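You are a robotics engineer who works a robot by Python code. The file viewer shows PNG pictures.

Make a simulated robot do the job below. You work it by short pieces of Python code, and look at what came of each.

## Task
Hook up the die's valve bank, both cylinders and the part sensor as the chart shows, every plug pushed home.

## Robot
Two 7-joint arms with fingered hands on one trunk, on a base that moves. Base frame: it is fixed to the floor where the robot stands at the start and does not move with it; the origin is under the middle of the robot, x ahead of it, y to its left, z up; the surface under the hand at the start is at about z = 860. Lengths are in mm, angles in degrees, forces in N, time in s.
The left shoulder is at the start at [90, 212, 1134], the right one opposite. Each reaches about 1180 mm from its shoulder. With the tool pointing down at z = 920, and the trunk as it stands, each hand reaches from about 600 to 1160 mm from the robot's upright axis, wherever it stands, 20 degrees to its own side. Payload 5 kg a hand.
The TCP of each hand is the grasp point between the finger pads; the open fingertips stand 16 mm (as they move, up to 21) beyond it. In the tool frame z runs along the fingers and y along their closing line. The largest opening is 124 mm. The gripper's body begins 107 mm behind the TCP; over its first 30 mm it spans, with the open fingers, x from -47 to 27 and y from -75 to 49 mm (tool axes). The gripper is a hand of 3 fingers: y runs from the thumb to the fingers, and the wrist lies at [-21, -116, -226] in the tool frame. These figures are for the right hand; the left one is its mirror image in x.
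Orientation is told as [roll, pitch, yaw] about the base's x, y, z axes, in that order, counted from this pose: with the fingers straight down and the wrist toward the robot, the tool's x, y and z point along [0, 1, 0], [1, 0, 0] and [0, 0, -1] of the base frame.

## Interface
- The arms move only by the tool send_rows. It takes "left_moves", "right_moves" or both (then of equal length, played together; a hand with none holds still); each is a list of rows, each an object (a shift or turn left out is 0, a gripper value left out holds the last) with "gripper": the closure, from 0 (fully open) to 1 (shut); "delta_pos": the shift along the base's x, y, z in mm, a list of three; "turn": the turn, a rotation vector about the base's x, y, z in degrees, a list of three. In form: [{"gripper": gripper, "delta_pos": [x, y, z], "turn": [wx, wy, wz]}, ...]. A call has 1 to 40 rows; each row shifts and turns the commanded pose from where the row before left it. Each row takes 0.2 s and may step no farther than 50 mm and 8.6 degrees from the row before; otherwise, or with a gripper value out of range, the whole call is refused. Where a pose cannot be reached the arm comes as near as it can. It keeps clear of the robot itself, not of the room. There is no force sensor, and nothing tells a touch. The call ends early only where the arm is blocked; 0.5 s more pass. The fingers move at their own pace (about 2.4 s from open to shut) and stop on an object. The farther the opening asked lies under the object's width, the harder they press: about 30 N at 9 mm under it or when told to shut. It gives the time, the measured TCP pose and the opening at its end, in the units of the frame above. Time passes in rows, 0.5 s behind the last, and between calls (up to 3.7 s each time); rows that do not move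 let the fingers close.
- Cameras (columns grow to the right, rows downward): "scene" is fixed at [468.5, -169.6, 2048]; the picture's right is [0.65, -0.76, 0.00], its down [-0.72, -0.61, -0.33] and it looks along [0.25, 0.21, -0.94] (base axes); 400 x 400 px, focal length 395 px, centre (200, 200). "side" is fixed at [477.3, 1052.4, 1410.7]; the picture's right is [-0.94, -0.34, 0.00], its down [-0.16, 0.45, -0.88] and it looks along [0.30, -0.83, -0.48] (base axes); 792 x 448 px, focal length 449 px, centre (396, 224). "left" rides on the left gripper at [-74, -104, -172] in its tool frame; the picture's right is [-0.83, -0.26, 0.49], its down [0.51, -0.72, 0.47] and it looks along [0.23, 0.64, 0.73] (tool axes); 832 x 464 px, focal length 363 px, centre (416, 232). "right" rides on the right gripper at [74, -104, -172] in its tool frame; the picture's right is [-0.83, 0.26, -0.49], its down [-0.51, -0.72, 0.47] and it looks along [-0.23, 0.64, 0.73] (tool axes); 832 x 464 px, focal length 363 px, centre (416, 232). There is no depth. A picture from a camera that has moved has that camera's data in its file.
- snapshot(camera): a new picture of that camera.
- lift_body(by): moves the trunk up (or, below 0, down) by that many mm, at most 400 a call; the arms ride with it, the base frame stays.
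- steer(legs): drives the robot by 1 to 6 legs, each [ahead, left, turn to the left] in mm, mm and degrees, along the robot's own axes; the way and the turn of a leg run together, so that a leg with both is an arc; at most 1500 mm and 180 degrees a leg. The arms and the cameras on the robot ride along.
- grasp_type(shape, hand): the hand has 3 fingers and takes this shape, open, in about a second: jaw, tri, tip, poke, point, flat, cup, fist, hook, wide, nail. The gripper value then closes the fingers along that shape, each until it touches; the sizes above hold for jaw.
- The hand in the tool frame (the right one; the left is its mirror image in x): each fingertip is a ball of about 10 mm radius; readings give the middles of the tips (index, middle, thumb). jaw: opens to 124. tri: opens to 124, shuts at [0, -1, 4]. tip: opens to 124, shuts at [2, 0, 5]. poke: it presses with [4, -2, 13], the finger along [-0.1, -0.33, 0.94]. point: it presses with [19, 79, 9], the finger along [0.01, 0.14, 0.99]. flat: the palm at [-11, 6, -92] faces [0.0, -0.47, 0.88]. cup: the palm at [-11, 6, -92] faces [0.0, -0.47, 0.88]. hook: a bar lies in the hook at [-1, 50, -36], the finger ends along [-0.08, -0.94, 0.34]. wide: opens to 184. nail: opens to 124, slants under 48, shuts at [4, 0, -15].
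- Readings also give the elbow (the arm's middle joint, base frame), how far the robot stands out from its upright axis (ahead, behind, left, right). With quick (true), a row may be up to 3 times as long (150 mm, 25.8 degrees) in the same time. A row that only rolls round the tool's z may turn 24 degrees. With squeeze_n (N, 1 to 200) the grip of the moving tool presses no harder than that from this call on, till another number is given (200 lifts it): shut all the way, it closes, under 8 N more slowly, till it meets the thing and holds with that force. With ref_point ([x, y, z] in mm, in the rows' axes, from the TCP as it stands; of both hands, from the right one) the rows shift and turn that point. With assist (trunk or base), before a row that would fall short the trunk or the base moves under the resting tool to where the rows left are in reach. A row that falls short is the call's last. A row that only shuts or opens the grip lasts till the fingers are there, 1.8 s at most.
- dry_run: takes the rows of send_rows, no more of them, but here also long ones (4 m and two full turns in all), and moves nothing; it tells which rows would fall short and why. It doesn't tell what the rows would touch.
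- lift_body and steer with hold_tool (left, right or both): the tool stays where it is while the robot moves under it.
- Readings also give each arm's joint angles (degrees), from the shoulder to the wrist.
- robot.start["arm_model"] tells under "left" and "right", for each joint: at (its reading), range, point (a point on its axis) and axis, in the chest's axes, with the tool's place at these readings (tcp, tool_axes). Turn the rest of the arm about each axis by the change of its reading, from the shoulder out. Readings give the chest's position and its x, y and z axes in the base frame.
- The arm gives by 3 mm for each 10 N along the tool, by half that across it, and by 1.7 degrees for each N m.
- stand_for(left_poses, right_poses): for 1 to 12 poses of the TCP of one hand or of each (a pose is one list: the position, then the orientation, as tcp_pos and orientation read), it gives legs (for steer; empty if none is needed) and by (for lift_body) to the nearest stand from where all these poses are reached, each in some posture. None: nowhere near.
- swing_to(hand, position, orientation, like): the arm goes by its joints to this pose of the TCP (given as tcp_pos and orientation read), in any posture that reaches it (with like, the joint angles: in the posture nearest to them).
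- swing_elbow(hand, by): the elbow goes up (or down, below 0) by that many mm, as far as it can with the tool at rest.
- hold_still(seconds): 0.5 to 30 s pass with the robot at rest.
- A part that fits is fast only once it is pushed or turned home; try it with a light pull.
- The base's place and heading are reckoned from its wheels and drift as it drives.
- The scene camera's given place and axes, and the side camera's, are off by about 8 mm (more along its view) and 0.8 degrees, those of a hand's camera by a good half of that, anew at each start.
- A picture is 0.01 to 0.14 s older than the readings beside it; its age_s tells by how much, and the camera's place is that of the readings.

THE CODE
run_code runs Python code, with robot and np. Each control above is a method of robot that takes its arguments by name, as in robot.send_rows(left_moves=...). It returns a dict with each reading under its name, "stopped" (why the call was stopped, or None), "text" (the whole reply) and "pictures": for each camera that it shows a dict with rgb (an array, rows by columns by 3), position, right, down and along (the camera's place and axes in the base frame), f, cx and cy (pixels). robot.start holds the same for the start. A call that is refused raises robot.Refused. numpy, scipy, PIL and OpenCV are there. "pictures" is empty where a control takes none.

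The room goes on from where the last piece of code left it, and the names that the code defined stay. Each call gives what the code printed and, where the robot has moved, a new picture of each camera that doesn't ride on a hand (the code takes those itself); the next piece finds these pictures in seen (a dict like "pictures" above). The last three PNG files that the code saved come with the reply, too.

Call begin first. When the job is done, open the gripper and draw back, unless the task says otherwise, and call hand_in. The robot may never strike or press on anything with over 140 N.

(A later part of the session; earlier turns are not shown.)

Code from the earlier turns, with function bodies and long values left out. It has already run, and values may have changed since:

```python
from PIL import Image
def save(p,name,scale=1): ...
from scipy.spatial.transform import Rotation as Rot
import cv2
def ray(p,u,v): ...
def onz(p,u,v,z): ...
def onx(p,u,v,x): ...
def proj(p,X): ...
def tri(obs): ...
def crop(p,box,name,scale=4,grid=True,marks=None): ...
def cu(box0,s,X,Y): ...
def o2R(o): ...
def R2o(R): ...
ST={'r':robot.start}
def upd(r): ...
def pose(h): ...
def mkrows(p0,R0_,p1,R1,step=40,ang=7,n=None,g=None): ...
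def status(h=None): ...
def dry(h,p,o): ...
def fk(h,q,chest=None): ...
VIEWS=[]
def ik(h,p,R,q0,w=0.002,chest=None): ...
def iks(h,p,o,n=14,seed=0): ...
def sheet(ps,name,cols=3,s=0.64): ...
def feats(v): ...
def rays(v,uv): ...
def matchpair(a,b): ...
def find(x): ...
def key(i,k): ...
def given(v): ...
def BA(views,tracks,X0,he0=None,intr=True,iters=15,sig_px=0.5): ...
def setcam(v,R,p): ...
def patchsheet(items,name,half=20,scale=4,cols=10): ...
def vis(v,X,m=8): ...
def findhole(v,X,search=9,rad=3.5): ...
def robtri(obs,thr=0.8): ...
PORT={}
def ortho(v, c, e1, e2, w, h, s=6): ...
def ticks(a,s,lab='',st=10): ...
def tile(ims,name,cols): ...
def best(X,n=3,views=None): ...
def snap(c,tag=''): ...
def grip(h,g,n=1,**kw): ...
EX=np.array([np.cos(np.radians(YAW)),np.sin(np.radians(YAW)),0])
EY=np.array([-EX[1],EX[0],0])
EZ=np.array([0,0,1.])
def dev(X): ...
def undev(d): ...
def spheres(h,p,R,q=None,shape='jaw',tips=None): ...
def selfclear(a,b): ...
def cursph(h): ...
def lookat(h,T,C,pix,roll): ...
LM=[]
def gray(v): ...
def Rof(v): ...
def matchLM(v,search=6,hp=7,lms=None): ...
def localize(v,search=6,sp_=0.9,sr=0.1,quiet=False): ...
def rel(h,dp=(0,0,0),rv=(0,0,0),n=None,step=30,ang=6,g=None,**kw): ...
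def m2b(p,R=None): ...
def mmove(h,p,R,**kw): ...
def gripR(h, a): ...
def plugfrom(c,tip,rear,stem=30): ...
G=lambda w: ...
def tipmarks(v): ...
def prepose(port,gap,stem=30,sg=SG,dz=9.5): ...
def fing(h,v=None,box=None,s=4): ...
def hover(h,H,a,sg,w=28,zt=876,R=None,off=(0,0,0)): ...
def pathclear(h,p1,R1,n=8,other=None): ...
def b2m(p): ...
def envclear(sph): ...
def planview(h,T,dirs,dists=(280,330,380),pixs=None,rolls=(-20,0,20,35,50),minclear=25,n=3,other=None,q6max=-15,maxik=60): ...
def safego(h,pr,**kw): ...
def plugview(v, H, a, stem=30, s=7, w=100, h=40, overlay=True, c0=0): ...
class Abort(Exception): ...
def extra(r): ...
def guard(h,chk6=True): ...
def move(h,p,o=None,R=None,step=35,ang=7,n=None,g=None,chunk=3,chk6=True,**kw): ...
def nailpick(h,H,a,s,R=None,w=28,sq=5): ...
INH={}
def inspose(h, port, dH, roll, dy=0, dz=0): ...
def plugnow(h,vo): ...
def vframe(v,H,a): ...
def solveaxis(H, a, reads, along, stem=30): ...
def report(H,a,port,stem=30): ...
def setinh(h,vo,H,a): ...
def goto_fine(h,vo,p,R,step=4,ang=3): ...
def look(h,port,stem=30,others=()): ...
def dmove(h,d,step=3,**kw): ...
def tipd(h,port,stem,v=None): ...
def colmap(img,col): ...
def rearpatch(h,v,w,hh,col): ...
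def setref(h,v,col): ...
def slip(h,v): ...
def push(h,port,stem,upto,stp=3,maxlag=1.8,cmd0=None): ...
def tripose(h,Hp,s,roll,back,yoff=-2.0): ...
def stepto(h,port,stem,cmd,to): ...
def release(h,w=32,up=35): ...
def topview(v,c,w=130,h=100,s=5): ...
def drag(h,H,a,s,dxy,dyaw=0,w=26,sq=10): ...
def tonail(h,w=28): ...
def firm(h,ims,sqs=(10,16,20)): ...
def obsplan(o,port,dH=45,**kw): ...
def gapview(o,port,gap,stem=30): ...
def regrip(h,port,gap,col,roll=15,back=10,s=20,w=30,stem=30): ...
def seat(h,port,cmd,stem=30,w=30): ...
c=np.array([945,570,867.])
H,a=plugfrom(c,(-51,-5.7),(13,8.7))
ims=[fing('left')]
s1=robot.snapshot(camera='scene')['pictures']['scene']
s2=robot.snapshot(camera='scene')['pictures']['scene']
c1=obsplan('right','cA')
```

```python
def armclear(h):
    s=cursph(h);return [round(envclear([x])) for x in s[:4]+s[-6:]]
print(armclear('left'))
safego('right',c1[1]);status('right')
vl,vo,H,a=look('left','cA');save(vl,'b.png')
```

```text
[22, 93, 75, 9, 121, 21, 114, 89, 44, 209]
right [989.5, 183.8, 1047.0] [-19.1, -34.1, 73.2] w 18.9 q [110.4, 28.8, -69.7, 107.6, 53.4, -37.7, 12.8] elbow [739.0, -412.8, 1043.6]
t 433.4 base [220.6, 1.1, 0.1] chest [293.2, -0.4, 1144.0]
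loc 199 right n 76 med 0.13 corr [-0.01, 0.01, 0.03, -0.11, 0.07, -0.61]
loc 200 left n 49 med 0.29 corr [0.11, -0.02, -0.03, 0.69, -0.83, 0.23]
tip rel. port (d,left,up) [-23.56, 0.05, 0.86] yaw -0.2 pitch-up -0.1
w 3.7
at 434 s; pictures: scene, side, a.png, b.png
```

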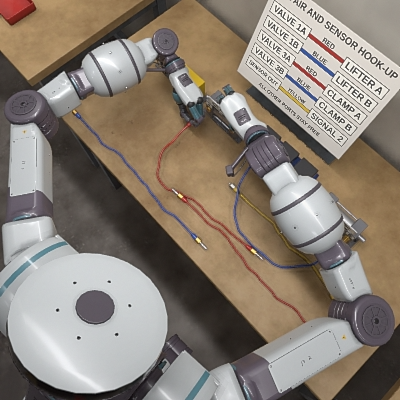

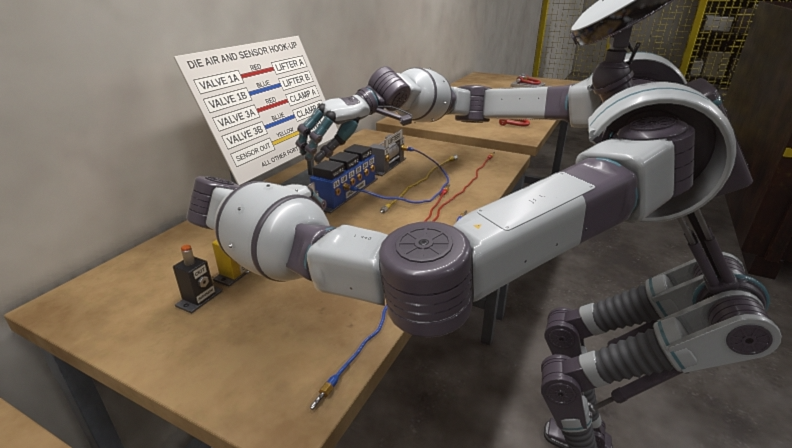

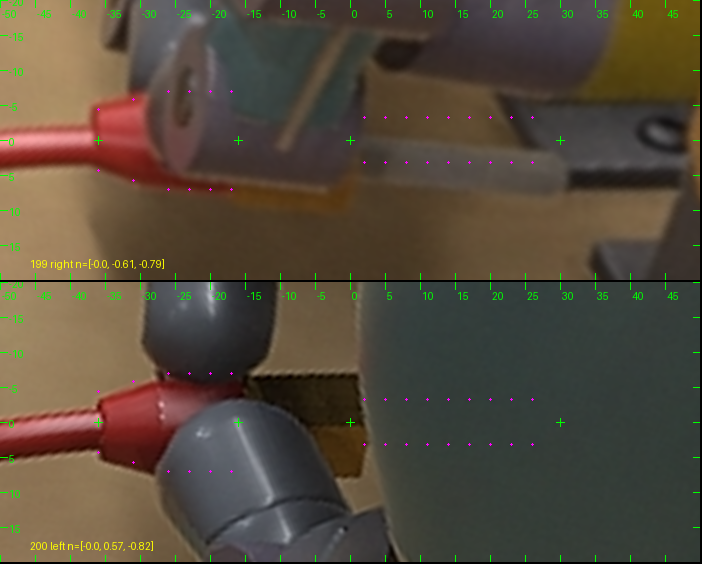

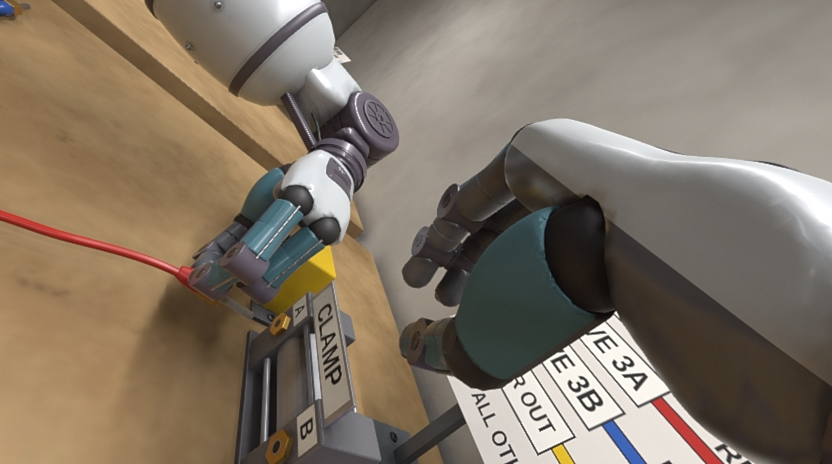

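```python
def refit(h,port,obsr,ownr,tipr,rearr,dH,roll,stem=30):
    global vl,vo,H,a
    H2,a2=solveaxis(H,a,[(vl,obsr),(vo,ownr)],[(vl,*tipr,stem),(vo,*rearr,-36)])
    report(H2,a2,port,stem);setinh(h,vo,H2,a2)
    goto_fine(h,vo,*inspose(h,port,dH,roll))
    vl,vo,H,a=look(h,port,stem)
refit('left','cA',[(5,2.75),(27,4.75),(-36,-0.6)],[(-36,0.9),(0,0.45)],(30.5,5),(-36,0.9),37,25);status('left')
```

```text
along [ 0.2 -0. ]
tip rel. port (d,left,up) [-23.83, -4.12, -2.19] yaw -4.9 pitch-up -2.6
in hand [15.5, -1.72, -8.72] [0.992, 0.057, -0.116]
loc 201 right n 77 med 0.13 corr [-0.05, 0.01, -0.05, -0.2, -0.11, -0.61]
loc 202 left n 69 med 0.19 corr [0.04, -0.02, -0.12, -0.33, 0.38, 0.32]
tip rel. port (d,left,up) [-7.68, -0.08, -0.82] yaw 0.1 pitch-up 0.1
w 4.7
left [956.3, 286.4, 903.4] [-8.1, -24.7, -93.6] w 4.7 q [109.9, 56.9, -78.0, 76.9, 144.7, -82.1, -79.0] elbow [595.9, 592.0, 1068.3]
t 435.4 base [220.6, 1.0, 0.1] chest [293.2, 0.1, 1145.4]
at 435 s; pictures: scene, side, a.png
```

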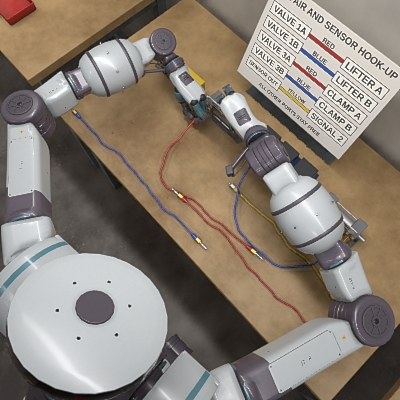

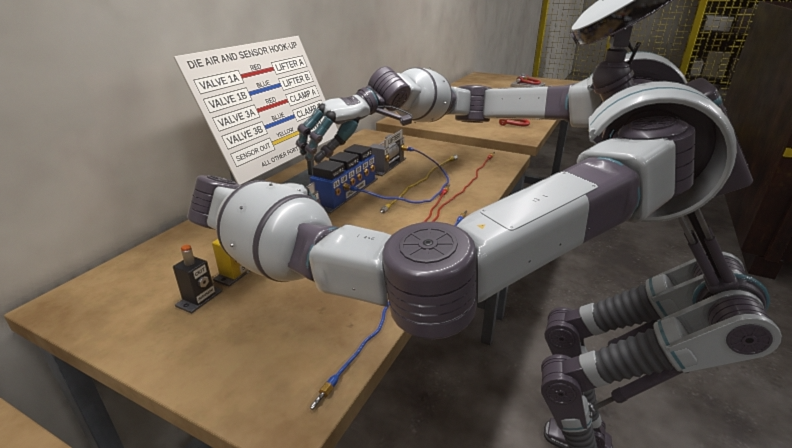

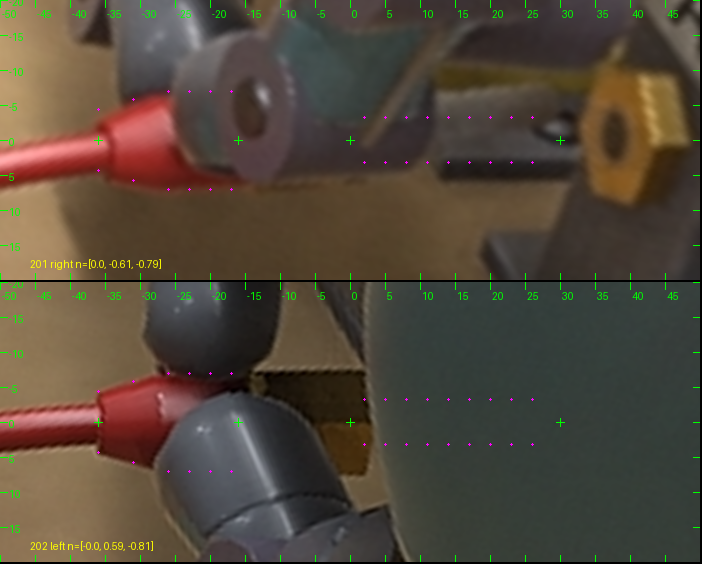

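```python
dmove('left',[-12,0,0.8]);upd(robot.hold_still(seconds=2))
vl,vo,H,a=look('left','cA');i0=Image.open('a.png').copy()
upd(robot.hold_still(seconds=4))
vl,vo,H,a=look('left','cA');tile([i0,Image.open('a.png').copy()],'a.png',2);print(ST['r']['left_fingertips'])
```

```text
loc 203 right n 77 med 0.14 corr [-0.04, 0.0, -0.04, -0.2, -0.13, -0.62]
loc 204 left n 54 med 0.27 corr [0.09, 0.0, -0.06, 0.24, -0.04, -0.31]
tip rel. port (d,left,up) [-18.93, -0.05, 0.57] yaw 0.2 pitch-up 0.1
w 4.7
loc 205 right n 77 med 0.14 corr [-0.04, 0.01, -0.04, -0.21, -0.12, -0.61]
loc 206 left n 54 med 0.25 corr [0.09, 0.0, -0.06, 0.23, -0.03, -0.31]
tip rel. port (d,left,up) [-18.93, -0.04, 0.57] yaw 0.2 pitch-up 0.1
w 4.7
[[-6.8, 10.2, -14.7], [12.7, -2.3, -71.5], [-4.0, -15.4, -16.4]]
at 443 s; pictures: scene, side, a.png
```

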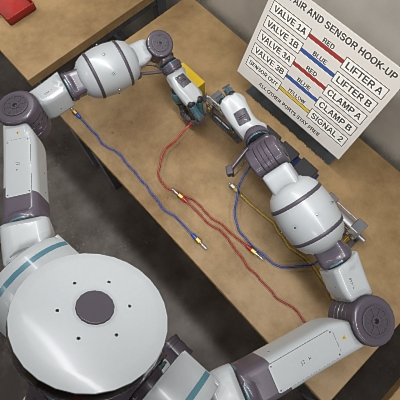

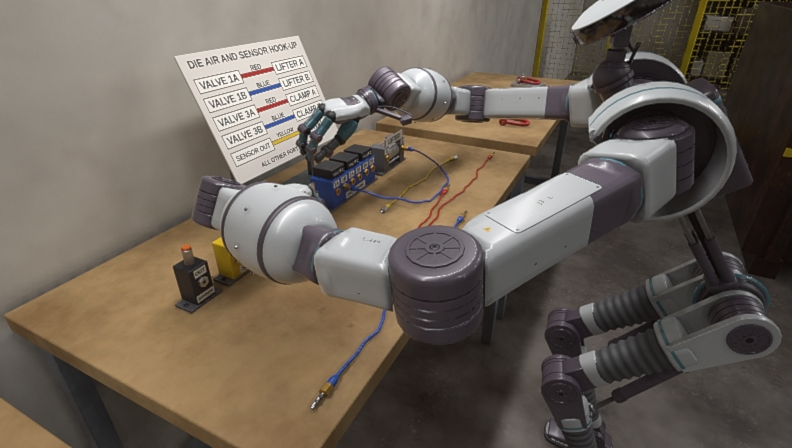

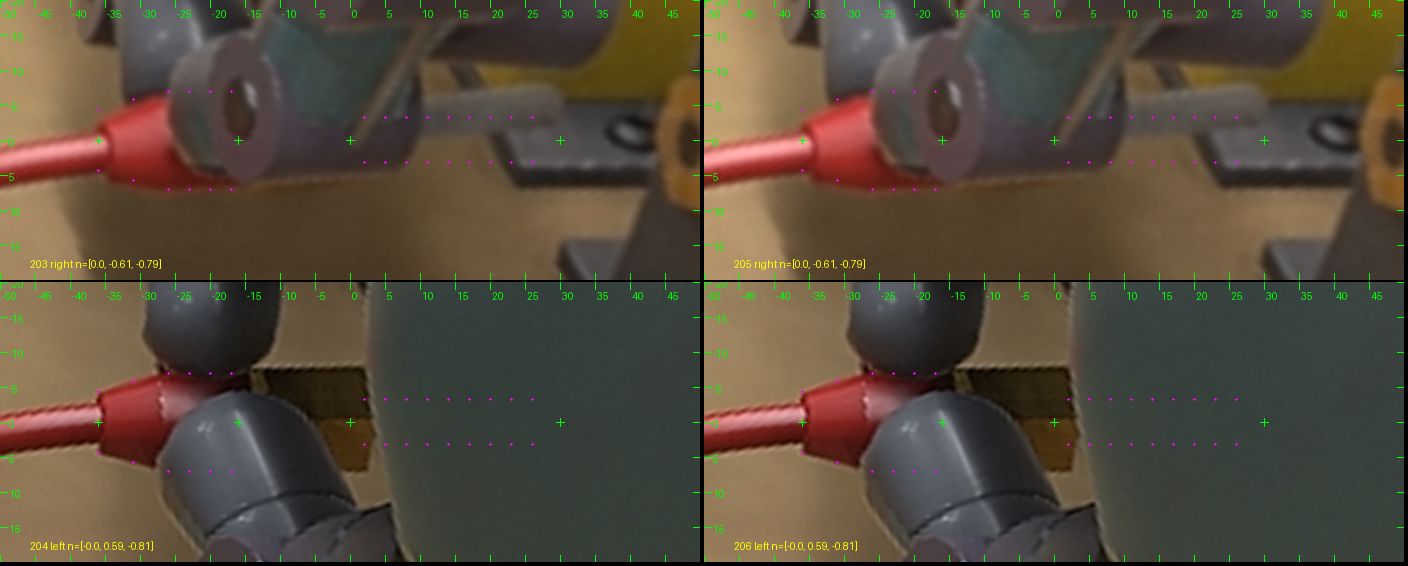

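```python
refit('left','cA',[(13,-3.6),(27,-5.1),(-36,1.1)],[(-36,0.2),(1,-0.4)],(30,-5.3),(-35.8,0.2),38,25);status('left')
```

```text
along [0.7 0.5]
tip rel. port (d,left,up) [-18.75, 3.73, 4.41] yaw 4.1 pitch-up 4.1
in hand [15.62, -2.53, -11.05] [0.978, 0.024, -0.207]
loc 207 right n 76 med 0.14 corr [0.04, 0.01, -0.03, 0.37, 0.25, -0.68]
loc 208 left n 76 med 0.24 corr [0.03, -0.0, -0.01, 0.35, 0.26, 0.22]
tip rel. port (d,left,up) [-7.87, -0.69, 0.2] yaw -0.1 pitch-up -0.1
w 3.9
left [954.5, 285.8, 904.2] [-12.7, -25.2, -95.9] w 3.9 q [110.1, 53.8, -77.9, 72.4, 145.4, -88.8, -78.3] elbow [611.6, 576.1, 1064.8]
t 443.6 base [220.6, 1.0, 0.1] chest [293.6, -0.1, 1145.3]
at 444 s; pictures: scene, side, a.png
```

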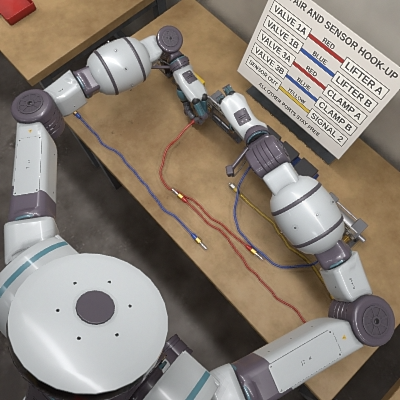

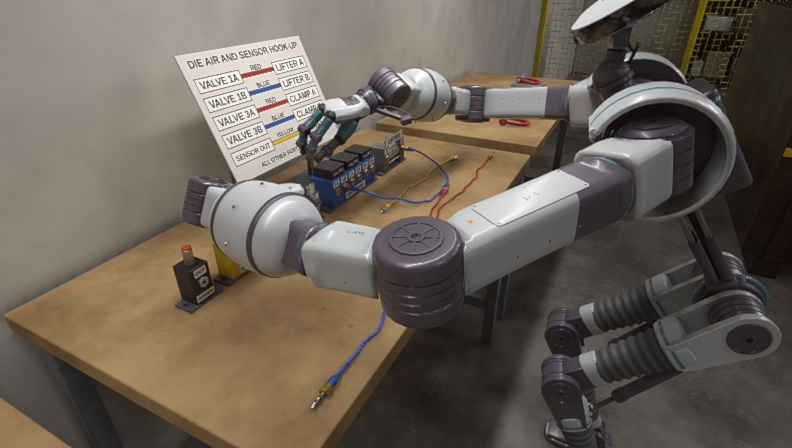

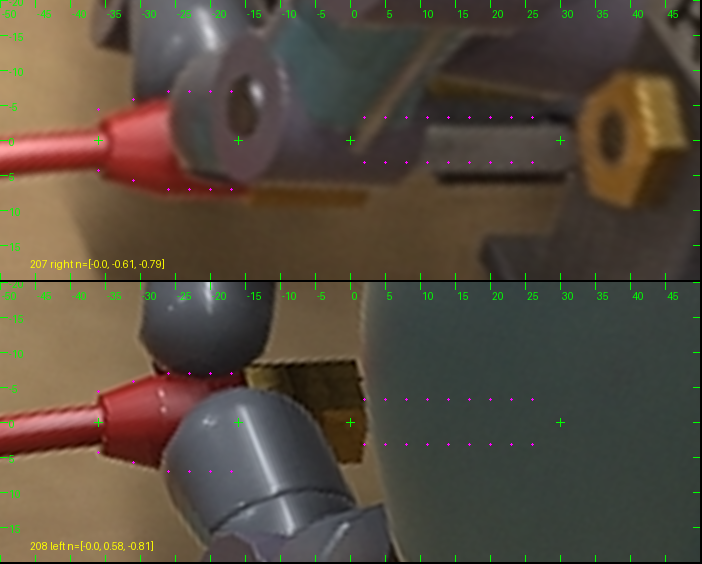

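```python
refit('left','cA',[(13,1.0),(27,1.0),(-36,0.8)],[(-36,0.2),(0,-1.5)],(30,1),(-35.8,0.2),37,25)
```

```text
along [-1.5  0.3]
tip rel. port (d,left,up) [-8.57, -3.95, 1.41] yaw -2.5 pitch-up 1.5
in hand [15.04, -0.58, -10.4] [0.974, 0.073, -0.214]
loc 209 right n 76 med 0.14 corr [0.02, 0.04, -0.04, 0.51, 0.3, -0.7]
loc 210 left n 92 med 0.21 corr [0.02, -0.02, 0.06, -0.04, 0.03, 0.39]
tip rel. port (d,left,up) [-7.23, 1.15, 0.19] yaw 0.0 pitch-up -0.1
w 3.9
at 444 s; pictures: scene, side, a.png
```

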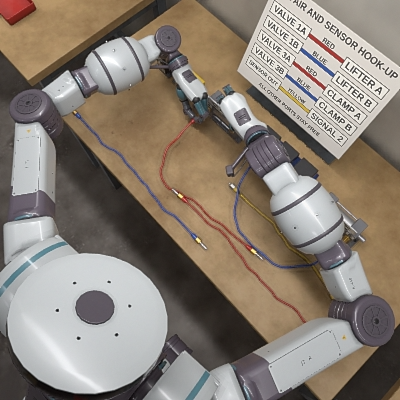

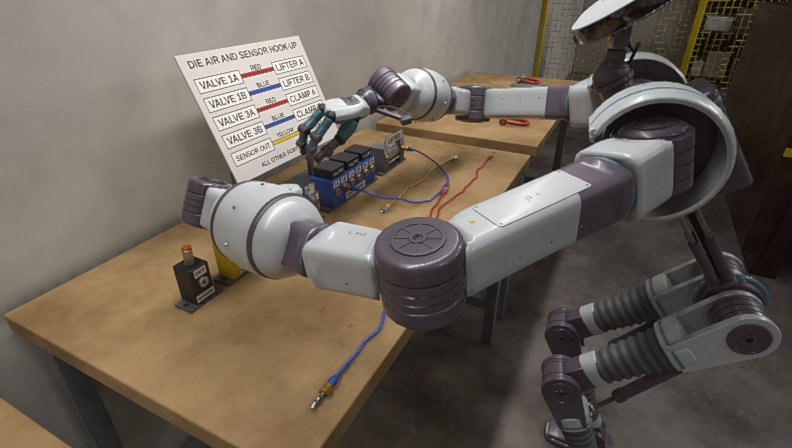

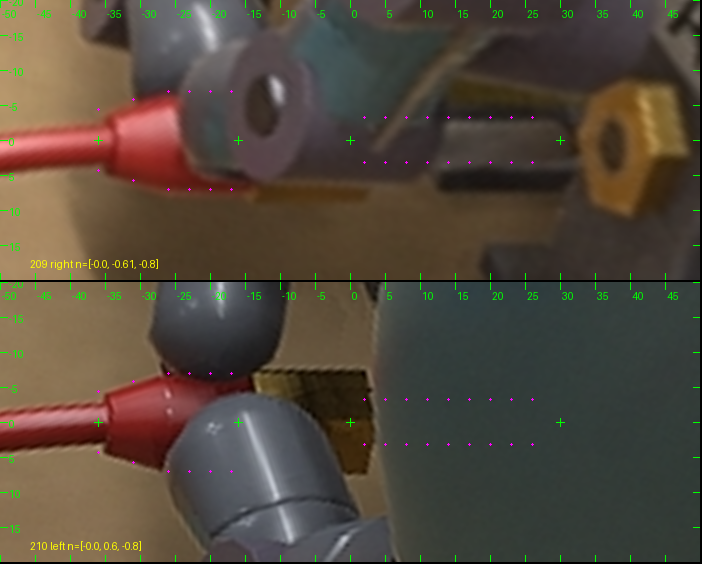

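```python
INH['left']=(INH['left'][0]+INH['left'][1]*0.8,INH['left'][1])
setref('left',vo,'red')
dmove('left',[4,-0.7,0.1]);cmd=push('left','cA',30,19,stp=2.5,maxlag=3.6)
vl,vo,H,a=look('left','cA')
```

```text
cmd -0.2 hand [-0.7, -0.2, 0.3] slip [0.0, 0.0] plug -0.7 w 3.9
cmd 2.3 hand [1.8, -0.4, -0.1] slip [0.0, 0.0] plug 1.8 w 3.9
cmd 4.8 hand [4.3, -0.2, 0.6] slip [0.0, -0.1] plug 4.3 w 3.9
cmd 7.3 hand [6.0, -0.5, 0.5] slip [0.0, -0.1] plug 6.0 w 4.2
cmd 9.8 hand [8.9, -0.4, 0.2] slip [0.1, -0.1] plug 9.0 w 4.2
cmd 12.3 hand [10.8, -0.9, 0.3] slip [-0.1, -0.1] plug 10.7 w 4.2
cmd 14.8 hand [12.3, -0.9, 0.2] slip [-0.4, -0.1] plug 12.0 w 4.3
cmd 17.3 hand [13.8, -1.1, 0.3] slip [-0.4, -0.2] plug 13.4 w 4.3
loc 220 right n 72 med 0.14 corr [0.0, 0.04, 0.01, -0.87, -0.2, -0.11]
loc 221 left n 91 med 0.24 corr [0.07, 0.05, 0.03, 0.09, 0.43, 0.55]
tip rel. port (d,left,up) [13.77, -1.05, 0.29] yaw -0.0 pitch-up 0.1
w 4.3
at 451 s; pictures: scene, side, a.png
```

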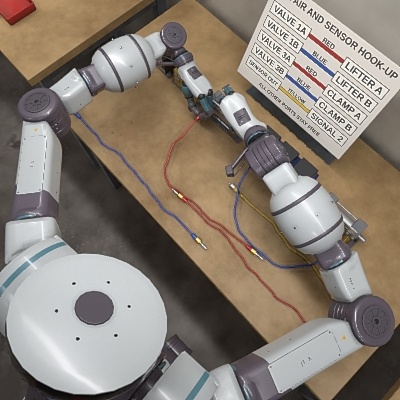

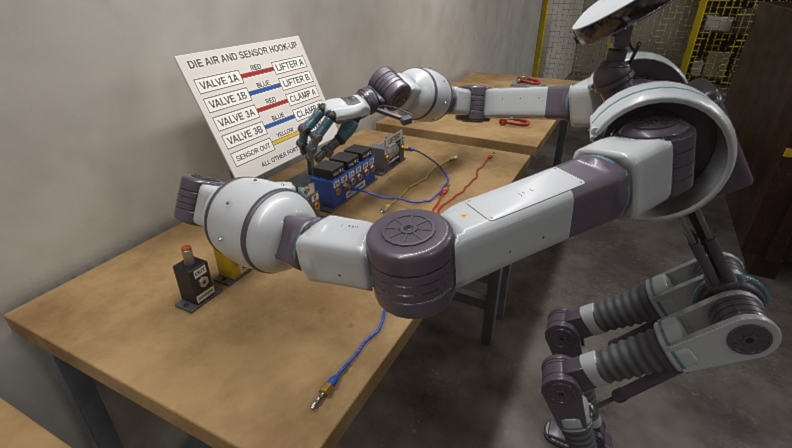

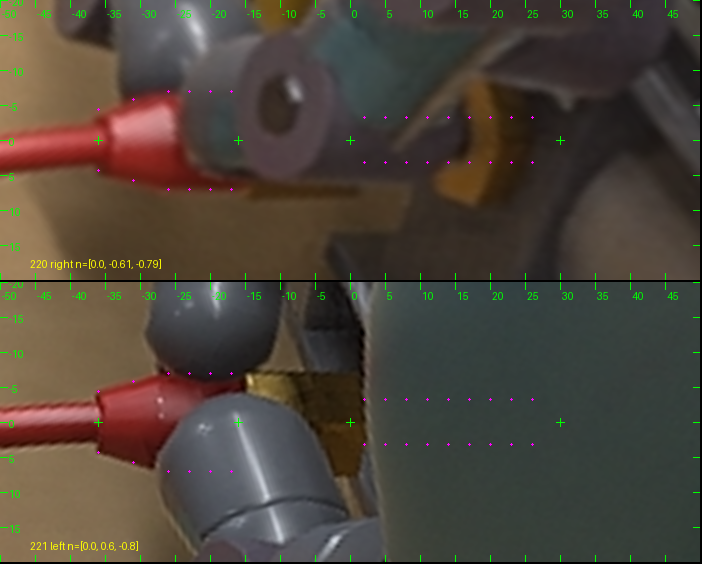

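```python
crop(vl,(170,100,420,370),'a.png',3,False);status('left')
dmove('left',[0,1.0,-0.2]);t,v=tipd('left','cA',30);print(t,slip('left',v))
```

```text
left [976.1, 283.9, 903.3] [-14.2, -24.5, -92.9] w 4.3 q [111.1, 51.5, -78.9, 68.4, 145.2, -88.5, -76.9] elbow [629.3, 561.0, 1070.0]
t 450.5 base [220.5, 1.0, 0.1] chest [292.6, -0.6, 1145.6]
[14.  -0.9  0.2] [-0.4 -0.4]
at 451 s; pictures: scene, side, a.png
```

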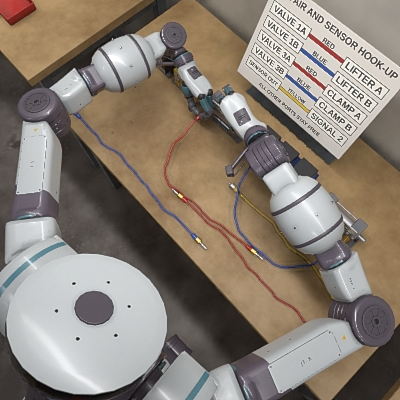

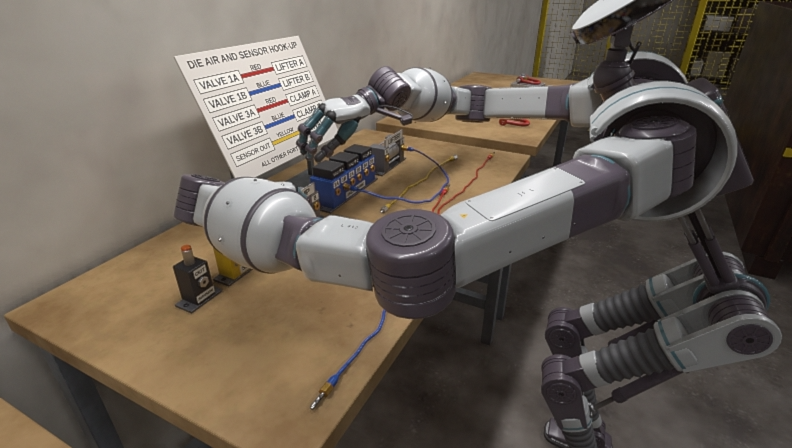

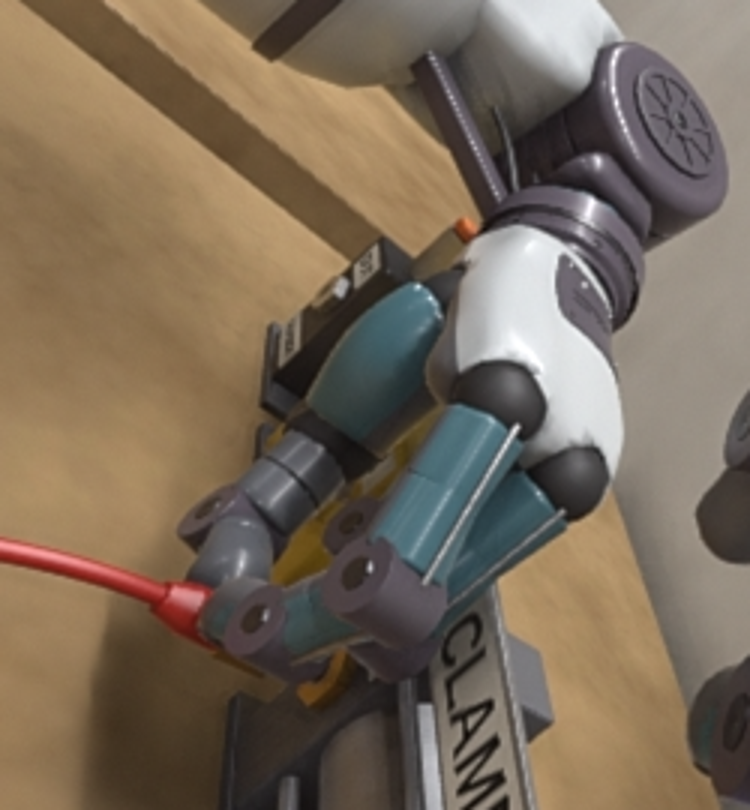

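```python
def tiltback(h,port,deg,stem=30):
    v=localize(snap(h),quiet=True);H,a=plugnow(h,v);pin=H-a*20
    Q=Rot.from_rotvec(EY*np.radians(-deg)).as_matrix()
    p=pin+Q@(v['mtcp']-pin);R=Q@v['mR']
    goto_fine(h,v,p,R,ang=1.5)
    INH[h]=(R.T@(H-p),R.T@a)
dmove('left',[-2.5,0,0]);cmd-=2.5
tiltback('left','cA',5);t,v=tipd('left','cA',30);print(t,slip('left',v),ST['r']['left_gripper_width'])
cmd=push('left','cA',30,20,stp=1.5,maxlag=3.3,cmd0=cmd)
vl,vo,H,a=look('left','cA')
```

```text
[14.3 -0.3 -0.7] [-0.2  0.2] 4.3
cmd 16.3 hand [14.7, 0.1, -0.4] slip [-0.5, 0.1] plug 14.2 w 4.3
cmd 17.8 hand [15.6, -0.1, -0.8] slip [-0.5, 0.2] plug 15.1 w 4.3
cmd 19.3 hand [16.7, 0.4, -0.4] slip [-0.6, 0.4] plug 16.1 w 4.3
cmd 20.0 hand [17.2, 0.4, -0.6] slip [-0.6, 0.4] plug 16.6 w 4.3
loc 230 right n 70 med 0.14 corr [0.02, 0.02, 0.06, -1.08, 0.11, -0.1]
loc 231 left n 81 med 0.23 corr [0.02, -0.02, 0.01, -0.14, -0.36, -0.14]
tip rel. port (d,left,up) [17.24, 0.41, -0.58] yaw -0.1 pitch-up -0.2
w 4.3
at 455 s; pictures: scene, side, a.png
```

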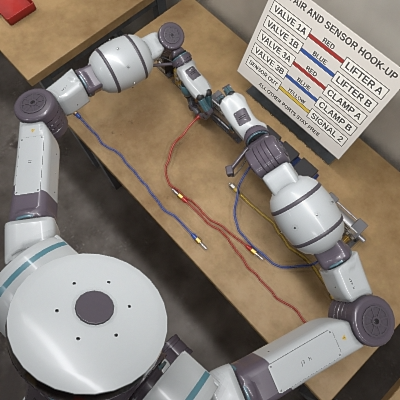

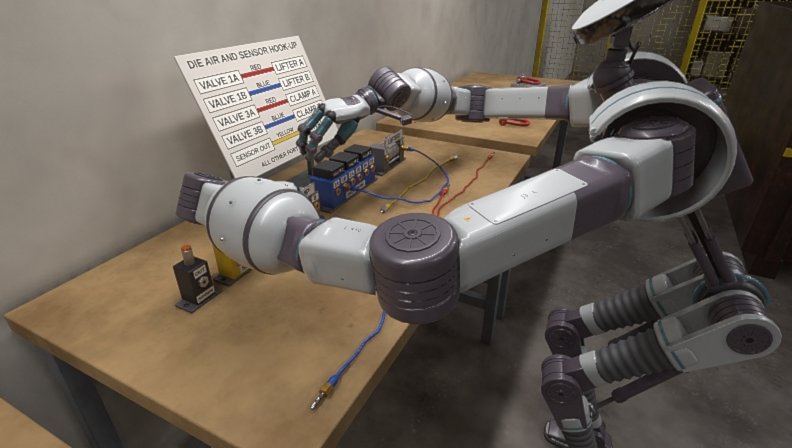

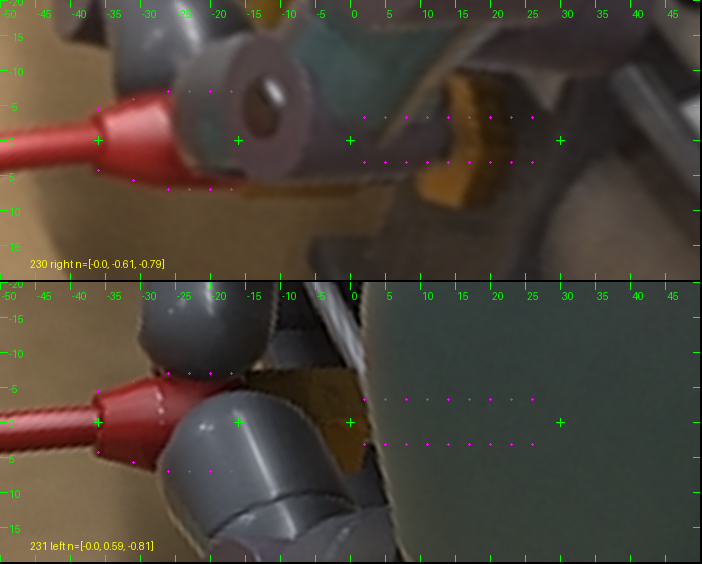

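```python
dmove('left',[-3,0,0]);grip('left',G(30),2);dmove('left',[-6,0,0]);Rr=pose('left')[1];rel('left',-Rr[:,2]*40-EX*12,n=4)
rel('right',[-10,-45,0],n=2)
tile([gapview('right','cA',13.5)],'a.png',1)
```

```text
loc 232 right n 45 med 0.24 corr [0.03, 0.02, -0.0, -0.87, -0.39, 0.32]
at 459 s; pictures: scene, side, a.png
```

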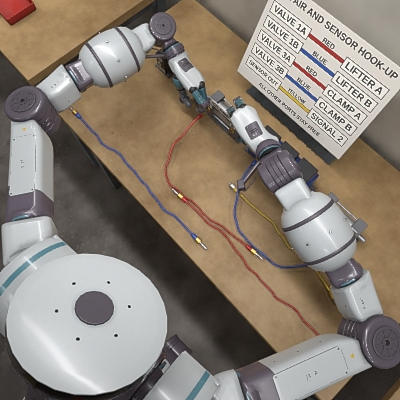

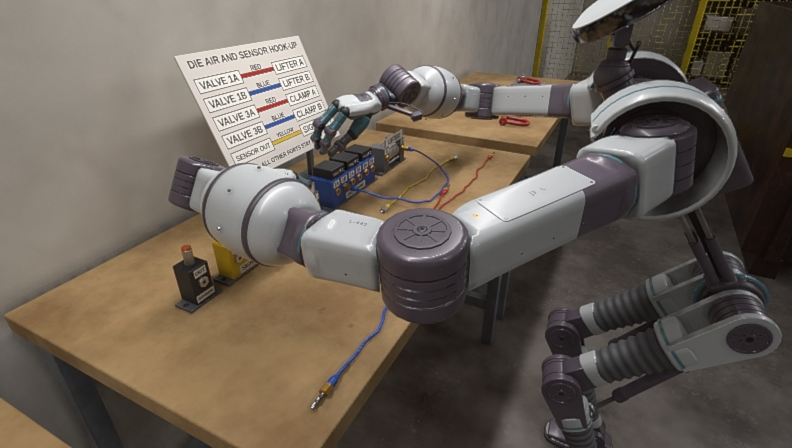

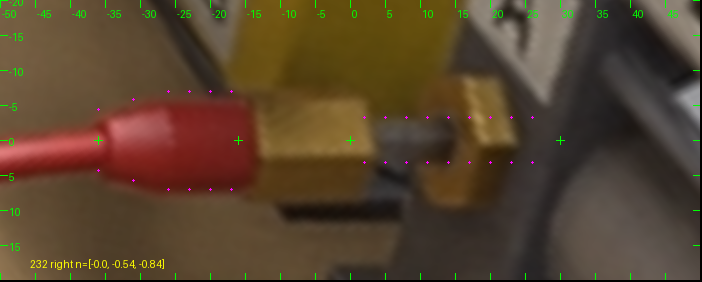

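```python
ims=regrip('left','cA',13.3,'red');tile(ims,'a.png',2)
if ST['r']['left_gripper_width']>5: cmd=push('left','cA',30,37.5,stp=2,maxlag=8)
```

```text
loc 236 left n 66 med 0.21 corr [0.07, 0.12, 0.04, 0.05, -0.39, 0.31]
tip rel. port (d,left,up) [16.09, -0.01, 0.43] yaw 0.1 pitch-up 0.2
loc 237 left n 69 med 0.22 corr [0.09, 0.14, 0.05, -0.02, -0.37, 0.43]
tip rel. port (d,left,up) [16.22, -0.37, 0.7] yaw 0.1 pitch-up 0.2
13.0 [[-11.6, 12.4, 3.4], [12.5, 14.4, 4.1], [-0.2, -17.1, 3.4]]
cmd 18.2 hand [16.5, -0.3, 0.5] slip [0.0, 0.0] plug 16.5 w 11.0
cmd 20.2 hand [17.5, -0.5, 0.2] slip [-0.1, -0.1] plug 17.4 w 10.8
cmd 22.2 hand [18.7, -0.7, 0.7] slip [-0.2, -0.1] plug 18.5 w 10.8
cmd 24.2 hand [19.3, -0.5, 0.6] slip [-0.5, -0.1] plug 18.8 w 10.7
cmd 26.2 hand [22.8, -0.4, 0.3] slip [-0.2, 0.0] plug 22.5 w 10.7
cmd 28.2 hand [25.2, -0.5, 0.3] slip [0.0, 0.0] plug 25.2 w 10.8
cmd 30.2 hand [26.8, -0.4, 0.4] slip [0.0, 0.0] plug 26.8 w 10.8
cmd 32.2 hand [28.4, -0.3, 0.4] slip [0.0, 0.0] plug 28.4 w 10.8
cmd 34.2 hand [30.1, -0.5, -0.0] slip [-0.6, 0.0] plug 29.5 w 10.8
cmd 36.2 hand [30.2, -0.2, -0.0] slip [-0.6, 0.0] plug 29.5 w 10.8
cmd 37.5 hand [31.0, -0.4, 0.3] slip [-1.4, 0.0] plug 29.7 w 10.7
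at 476 s; pictures: scene, side, a.png
```

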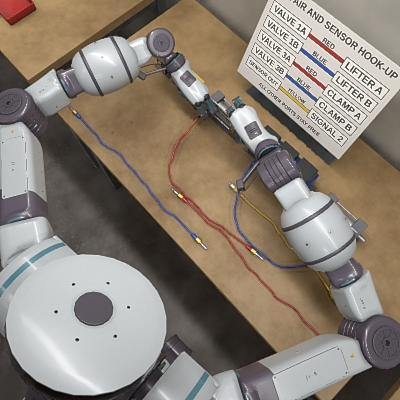

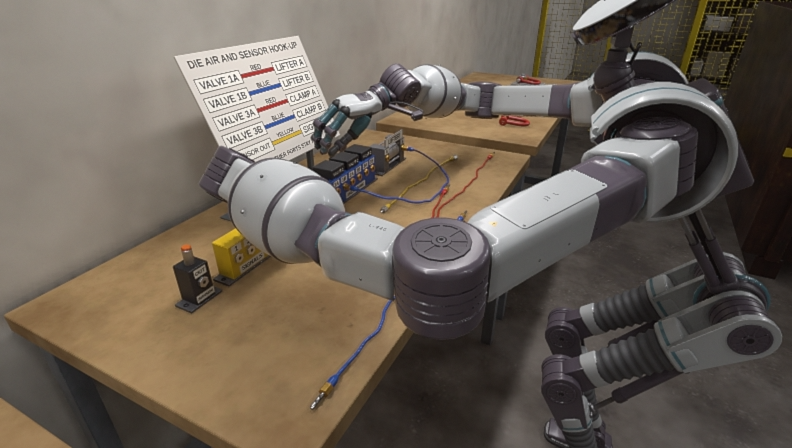

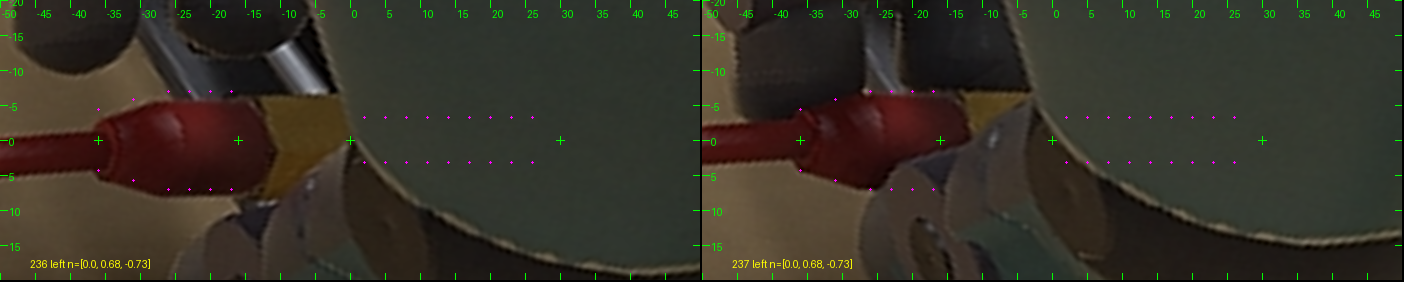

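```python
seat('left','cA',cmd);rel('left',[-25,25,35],n=2)
tile([gapview('right','cA',0)],'a.png',1)
move('left',[860,480,1040],[0,0,-60]);grip('left',G(20),1)
move('left',[880,680,1040],[0,0,-30])
NV=[]
for p,o in [([940,200,1040],[0,-15,55]),([900,330,1020],[0,-5,35]),([930,420,1020],[0,0,25]),([900,330,1020],[-10,-10,55])]:
    q,e=ik('right',np.array(p,float),o2R(o),np.array(ST['r']['right_joint angles']));print(q.round(),round(e,2),pathclear('right',np.array(p,float),o2R(o))[:3])
    if e<0.1 and safego('right',(np.array(p,float),o2R(o))): NV.append(localize(snap('right')))
status();sheet(NV,'b.png',2,0.7)
```

```text
cmd 27.0 hand [29.1, -0.2, 0.4] slip [0.4, -0.1] plug 29.5 w 10.3
cmd 36.0 hand [30.5, 0.0, 0.6] slip [-0.9, -0.1] plug 29.7 w 10.2
cmd 30.3 hand [29.7, -0.2, 0.5] slip [-0.2, -0.2] plug 29.5 w 10.2
loc 253 right n 43 med 0.22 corr [0.01, 0.02, -0.01, -0.69, -0.2, -0.08]
[119.  23. -72. 105.  65. -60.  30.] 0.0 (52, 381, np.float64(0.0))
loc 254 right n 36 med 0.12 corr [-0.02, 0.03, 0.02, -0.4, -0.48, -0.06]
[123.   2. -77.  96.  55. -80.  57.] 0.0 (69, 250, np.float64(0.0))
loc 255 right n 13 med 0.2 corr [0.01, 0.04, -0.01, -0.56, 0.11, -0.16]
[125. -12. -77.  74.  56. -83.  59.] 0.0 (74, 167, np.float64(0.0))
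loc 256 right n 7 med 0.24 corr [0.01, 0.04, -0.02, -0.44, -0.16, -0.31]
[131.   6. -87.  99.  59. -62.  45.] 0.0 (76, 175, np.float64(0.0))
loc 257 right n 15 med 0.19 corr [0.05, -0.0, -0.04, -0.97, 0.25, -0.04]
left [883.4, 678.5, 1042.2] [0.5, 0.1, -29.9] w 18.9 q [122.8, 86.8, -73.4, 82.9, 108.1, -74.6, -34.2] elbow [367.9, 686.3, 1148.1]
right [900.5, 329.1, 1020.6] [-10.0, -10.1, 55.0] w 18.9 q [130.7, 6.1, -87.3, 98.7, 58.5, -62.3, 44.6] elbow [785.6, -227.4, 1200.2]
t 498.7 base [220.5, 1.0, 0.1] chest [292.8, -1.6, 1148.9]
at 499 s; pictures: scene, side, a.png, b.png
```

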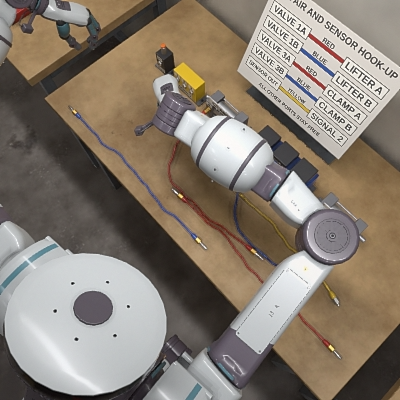

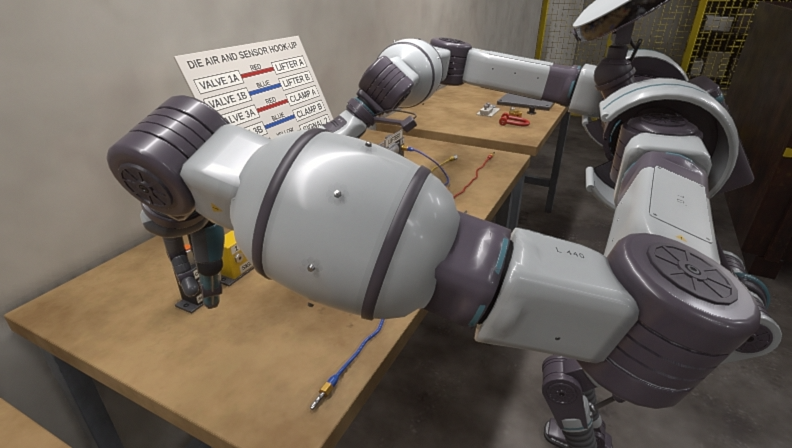

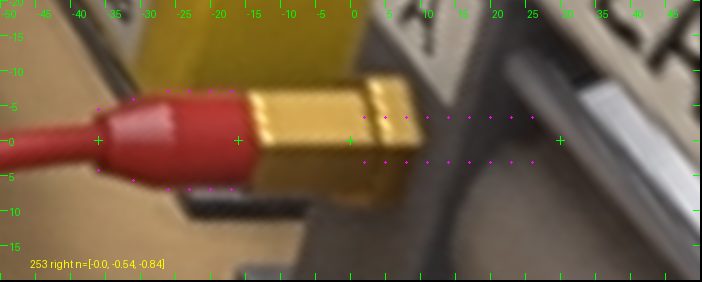

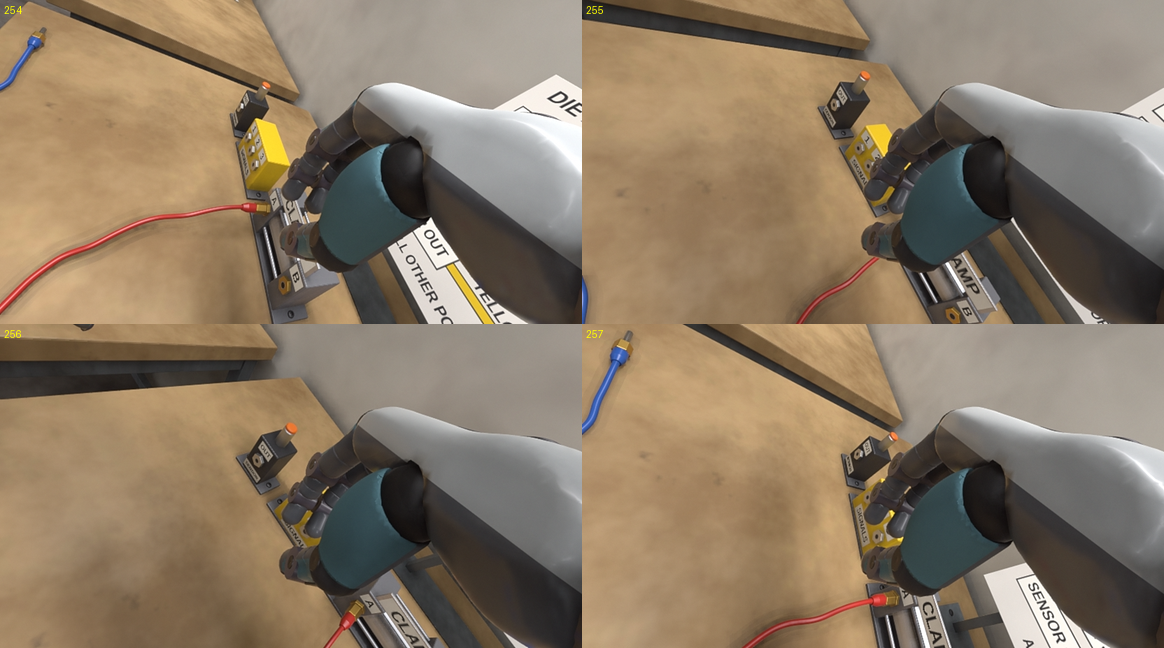

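```python
byid=lambda i:VIEWS[i]
SVW=[byid(i) for i in (13,14,12,188,189,254,255,256,257,199)]
ref=byid(188)
# corners on the two faces (plane d=5) from an old calibrated view
new=[]
for rv in (byid(13),):
    cc=undev([5,370,905]);s=4;im=ortho(rv,cc,-EY,-EZ,220,90,s);g=cv2.cvtColor(im,cv2.COLOR_RGB2GRAY)
    pts=cv2.goodFeaturesToTrack(g,140,0.03,14,blockSize=9)[:,0]
    for x_,y_ in pts:
        X=cc-EY*((x_+0.5)/s-110)-EZ*((y_+0.5)/s-45);d=dev(X)
        if (272<d[1]<372 or 420<d[1]<452) and (868<d[2]<888 or 922<d[2]<941) and not any(np.linalg.norm(X-l['X'])<2.5 for l in LM):
            new.append(dict(X=X,n=-EX,obs=[(rv,proj(rv,X))]))
print(len(new))
G0={'s1':undev([0,356.7,909.5]),'s2':undev([0,322.7,909.5]),'s3':undev([0,288.7,909.5]),'out':onz(byid(13),*findhole(byid(13),np.array([1040,517,909.5]),12,2.8)[0],909.5)}
print(dev(G0['out']))
for k,Xg in G0.items():
    obs=[]
    for v in SVW:
        if vis(v,Xg):
            f=findhole(v,Xg,3,2.8)
            if f is not None: obs.append((v,*f[0]))
    X,e,ob=robtri(obs);PORT[k]=X;print(k,np.round(dev(X),2).tolist(),[o[0]['id'] for o in ob],np.round(e,2).tolist())
tile([ticks(ortho(byid(i),undev([5,370,915]),-EY,-EZ,220,130,2.5),2.5,str(i)) for i in (13,188,189,256)],'a.png',2)
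```

```text
67
[  0.5 447.3 909.5]
s1 [-0.06, 356.71, 909.5] [13, 14, 12, 188, 189, 254, 255, 257] [0.42, 0.11, 0.08, 0.29, 0.42, 0.16, 0.17, 0.14]
s2 [0.02, 322.87, 909.37] [13, 14, 12, 188, 189, 254, 255, 256] [0.42, 0.07, 0.03, 0.37, 0.22, 0.13, 0.19, 0.58]
s3 [-0.0, 288.84, 909.44] [13, 14, 12, 188, 189, 254, 257] [0.29, 0.02, 0.06, 0.23, 0.42, 0.15, 0.11]
out [-0.16, 447.49, 909.7] [13, 188, 189, 254, 255, 256, 257] [0.5, 0.35, 0.5, 0.32, 0.19, 0.04, 0.24]
at 499 s; pictures: a.png
```

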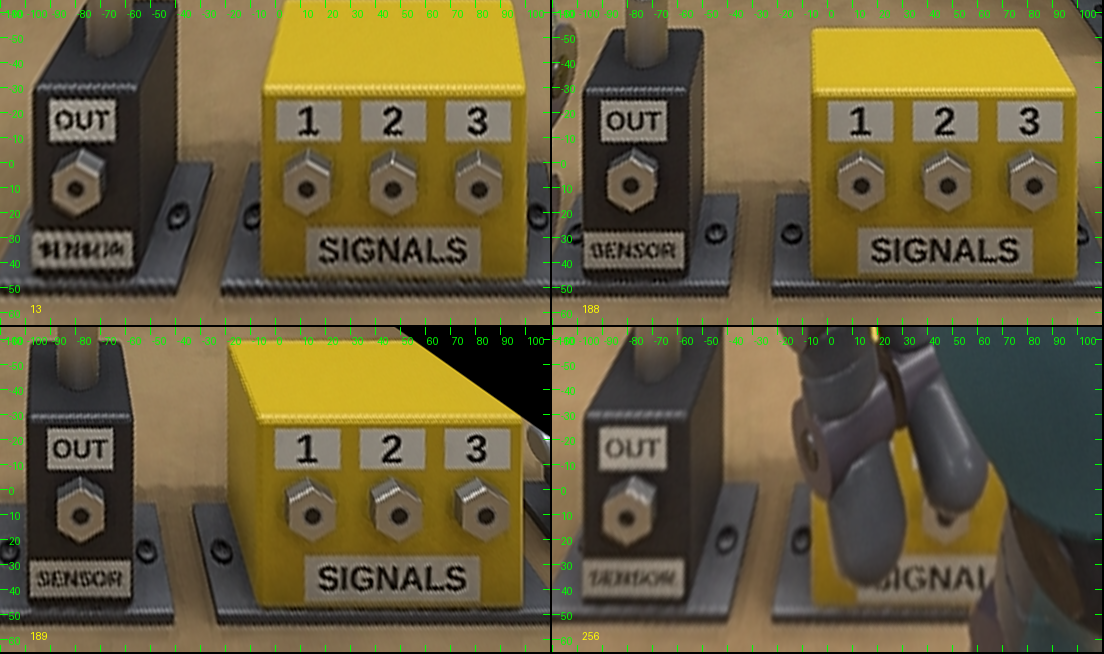

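```python
PORT['out']=undev([-0.1,447.5,909.5])
LM=[l for l in LM if not(dev(l['X'])[1]>265 and l['X'][2]<975 and dev(l['X'])[0]<20)]
for k in ('s1','s2','s3','out'):
    ob=[]
    for v in SVW:
        if vis(v,PORT[k],15):
            f=findhole(v,PORT[k],3,2.8)
            if f is not None and np.linalg.norm(f[0]-proj(v,PORT[k]))<0.7: ob.append((v,f[0]))
    LM.append(dict(X=PORT[k],n=-EX,obs=ob))
for i in (188,189,255,256,257,254): localize(byid(i))
rv=byid(189);cc=undev([4.9,370,905]);s=4;g=cv2.cvtColor(ortho(rv,cc,-EY,-EZ,220,90,s),cv2.COLOR_RGB2GRAY);n0=len(LM)
for x_,y_ in cv2.goodFeaturesToTrack(g,140,0.03,14,blockSize=9)[:,0]:
    X=cc-EY*((x_+0.5)/s-110)-EZ*((y_+0.5)/s-45);d=dev(X)
    if (274<d[1]<372 or 430<d[1]<465) and (873<d[2]<889 or 922<d[2]<941):
        LM.append(dict(X=X,n=-EX,obs=[(v,proj(v,X)) for v in (rv,byid(188))]))
print(len(LM)-n0)
for i in (188,189,255,256,257,254,199): localize(byid(i))
move('right',[850,50,1060],[0,0,50]);move('right',[830,-300,1050],[0,0,40])
move('left',[860,400,1040],[0,0,-25]);move('left',[840,130,985],[0,0,-10]);tonail('left')
v=localize(snap('left'));c=np.array([865,55,867.]);tile([topview(v,c,150,170,4)],'a.png',1);save(v,'b.png')
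```

```text
loc 188 left n 9 med 0.36 corr [0.01, 0.03, 0.03, 0.01, -0.17, 0.26]
loc 189 left n 4 med 0.03 corr [-0.0, 0.0, 0.0, -0.06, 0.05, 0.03]
loc 255 right n 12 med 0.21 corr [0.06, 0.02, -0.06, -0.31, 0.07, -0.33]
loc 256 right n 9 med 0.19 corr [0.07, 0.01, -0.07, -0.44, -0.08, -0.09]
loc 257 right n 13 med 0.27 corr [0.06, -0.01, -0.04, -0.76, 0.18, -0.14]
loc 254 right n 35 med 0.12 corr [-0.01, 0.02, 0.01, -0.39, -0.49, -0.16]
83
loc 188 left n 92 med 0.04 corr [0.0, 0.03, 0.03, 0.05, -0.15, 0.18]
loc 189 left n 87 med 0.04 corr [-0.0, -0.0, 0.0, -0.03, 0.0, 0.0]
loc 255 right n 53 med 0.14 corr [0.0, -0.01, -0.07, -0.61, 0.4, -0.4]
loc 256 right n 57 med 0.11 corr [-0.02, -0.01, -0.04, -0.41, -0.03, -0.76]
loc 257 right n 44 med 0.12 corr [0.04, -0.02, -0.08, -0.61, 0.44, -0.33]
loc 254 right n 51 med 0.1 corr [-0.04, 0.0, -0.01, -0.4, -0.3, -0.31]
loc 199 right n 76 med 0.13 corr [-0.01, 0.01, 0.03, -0.11, 0.07, -0.61]
loc 258 left n 218 med 0.11 corr [-0.01, 0.02, 0.08, -0.04, -0.16, 0.29]
at 518 s; pictures: scene, side, a.png, b.png
```

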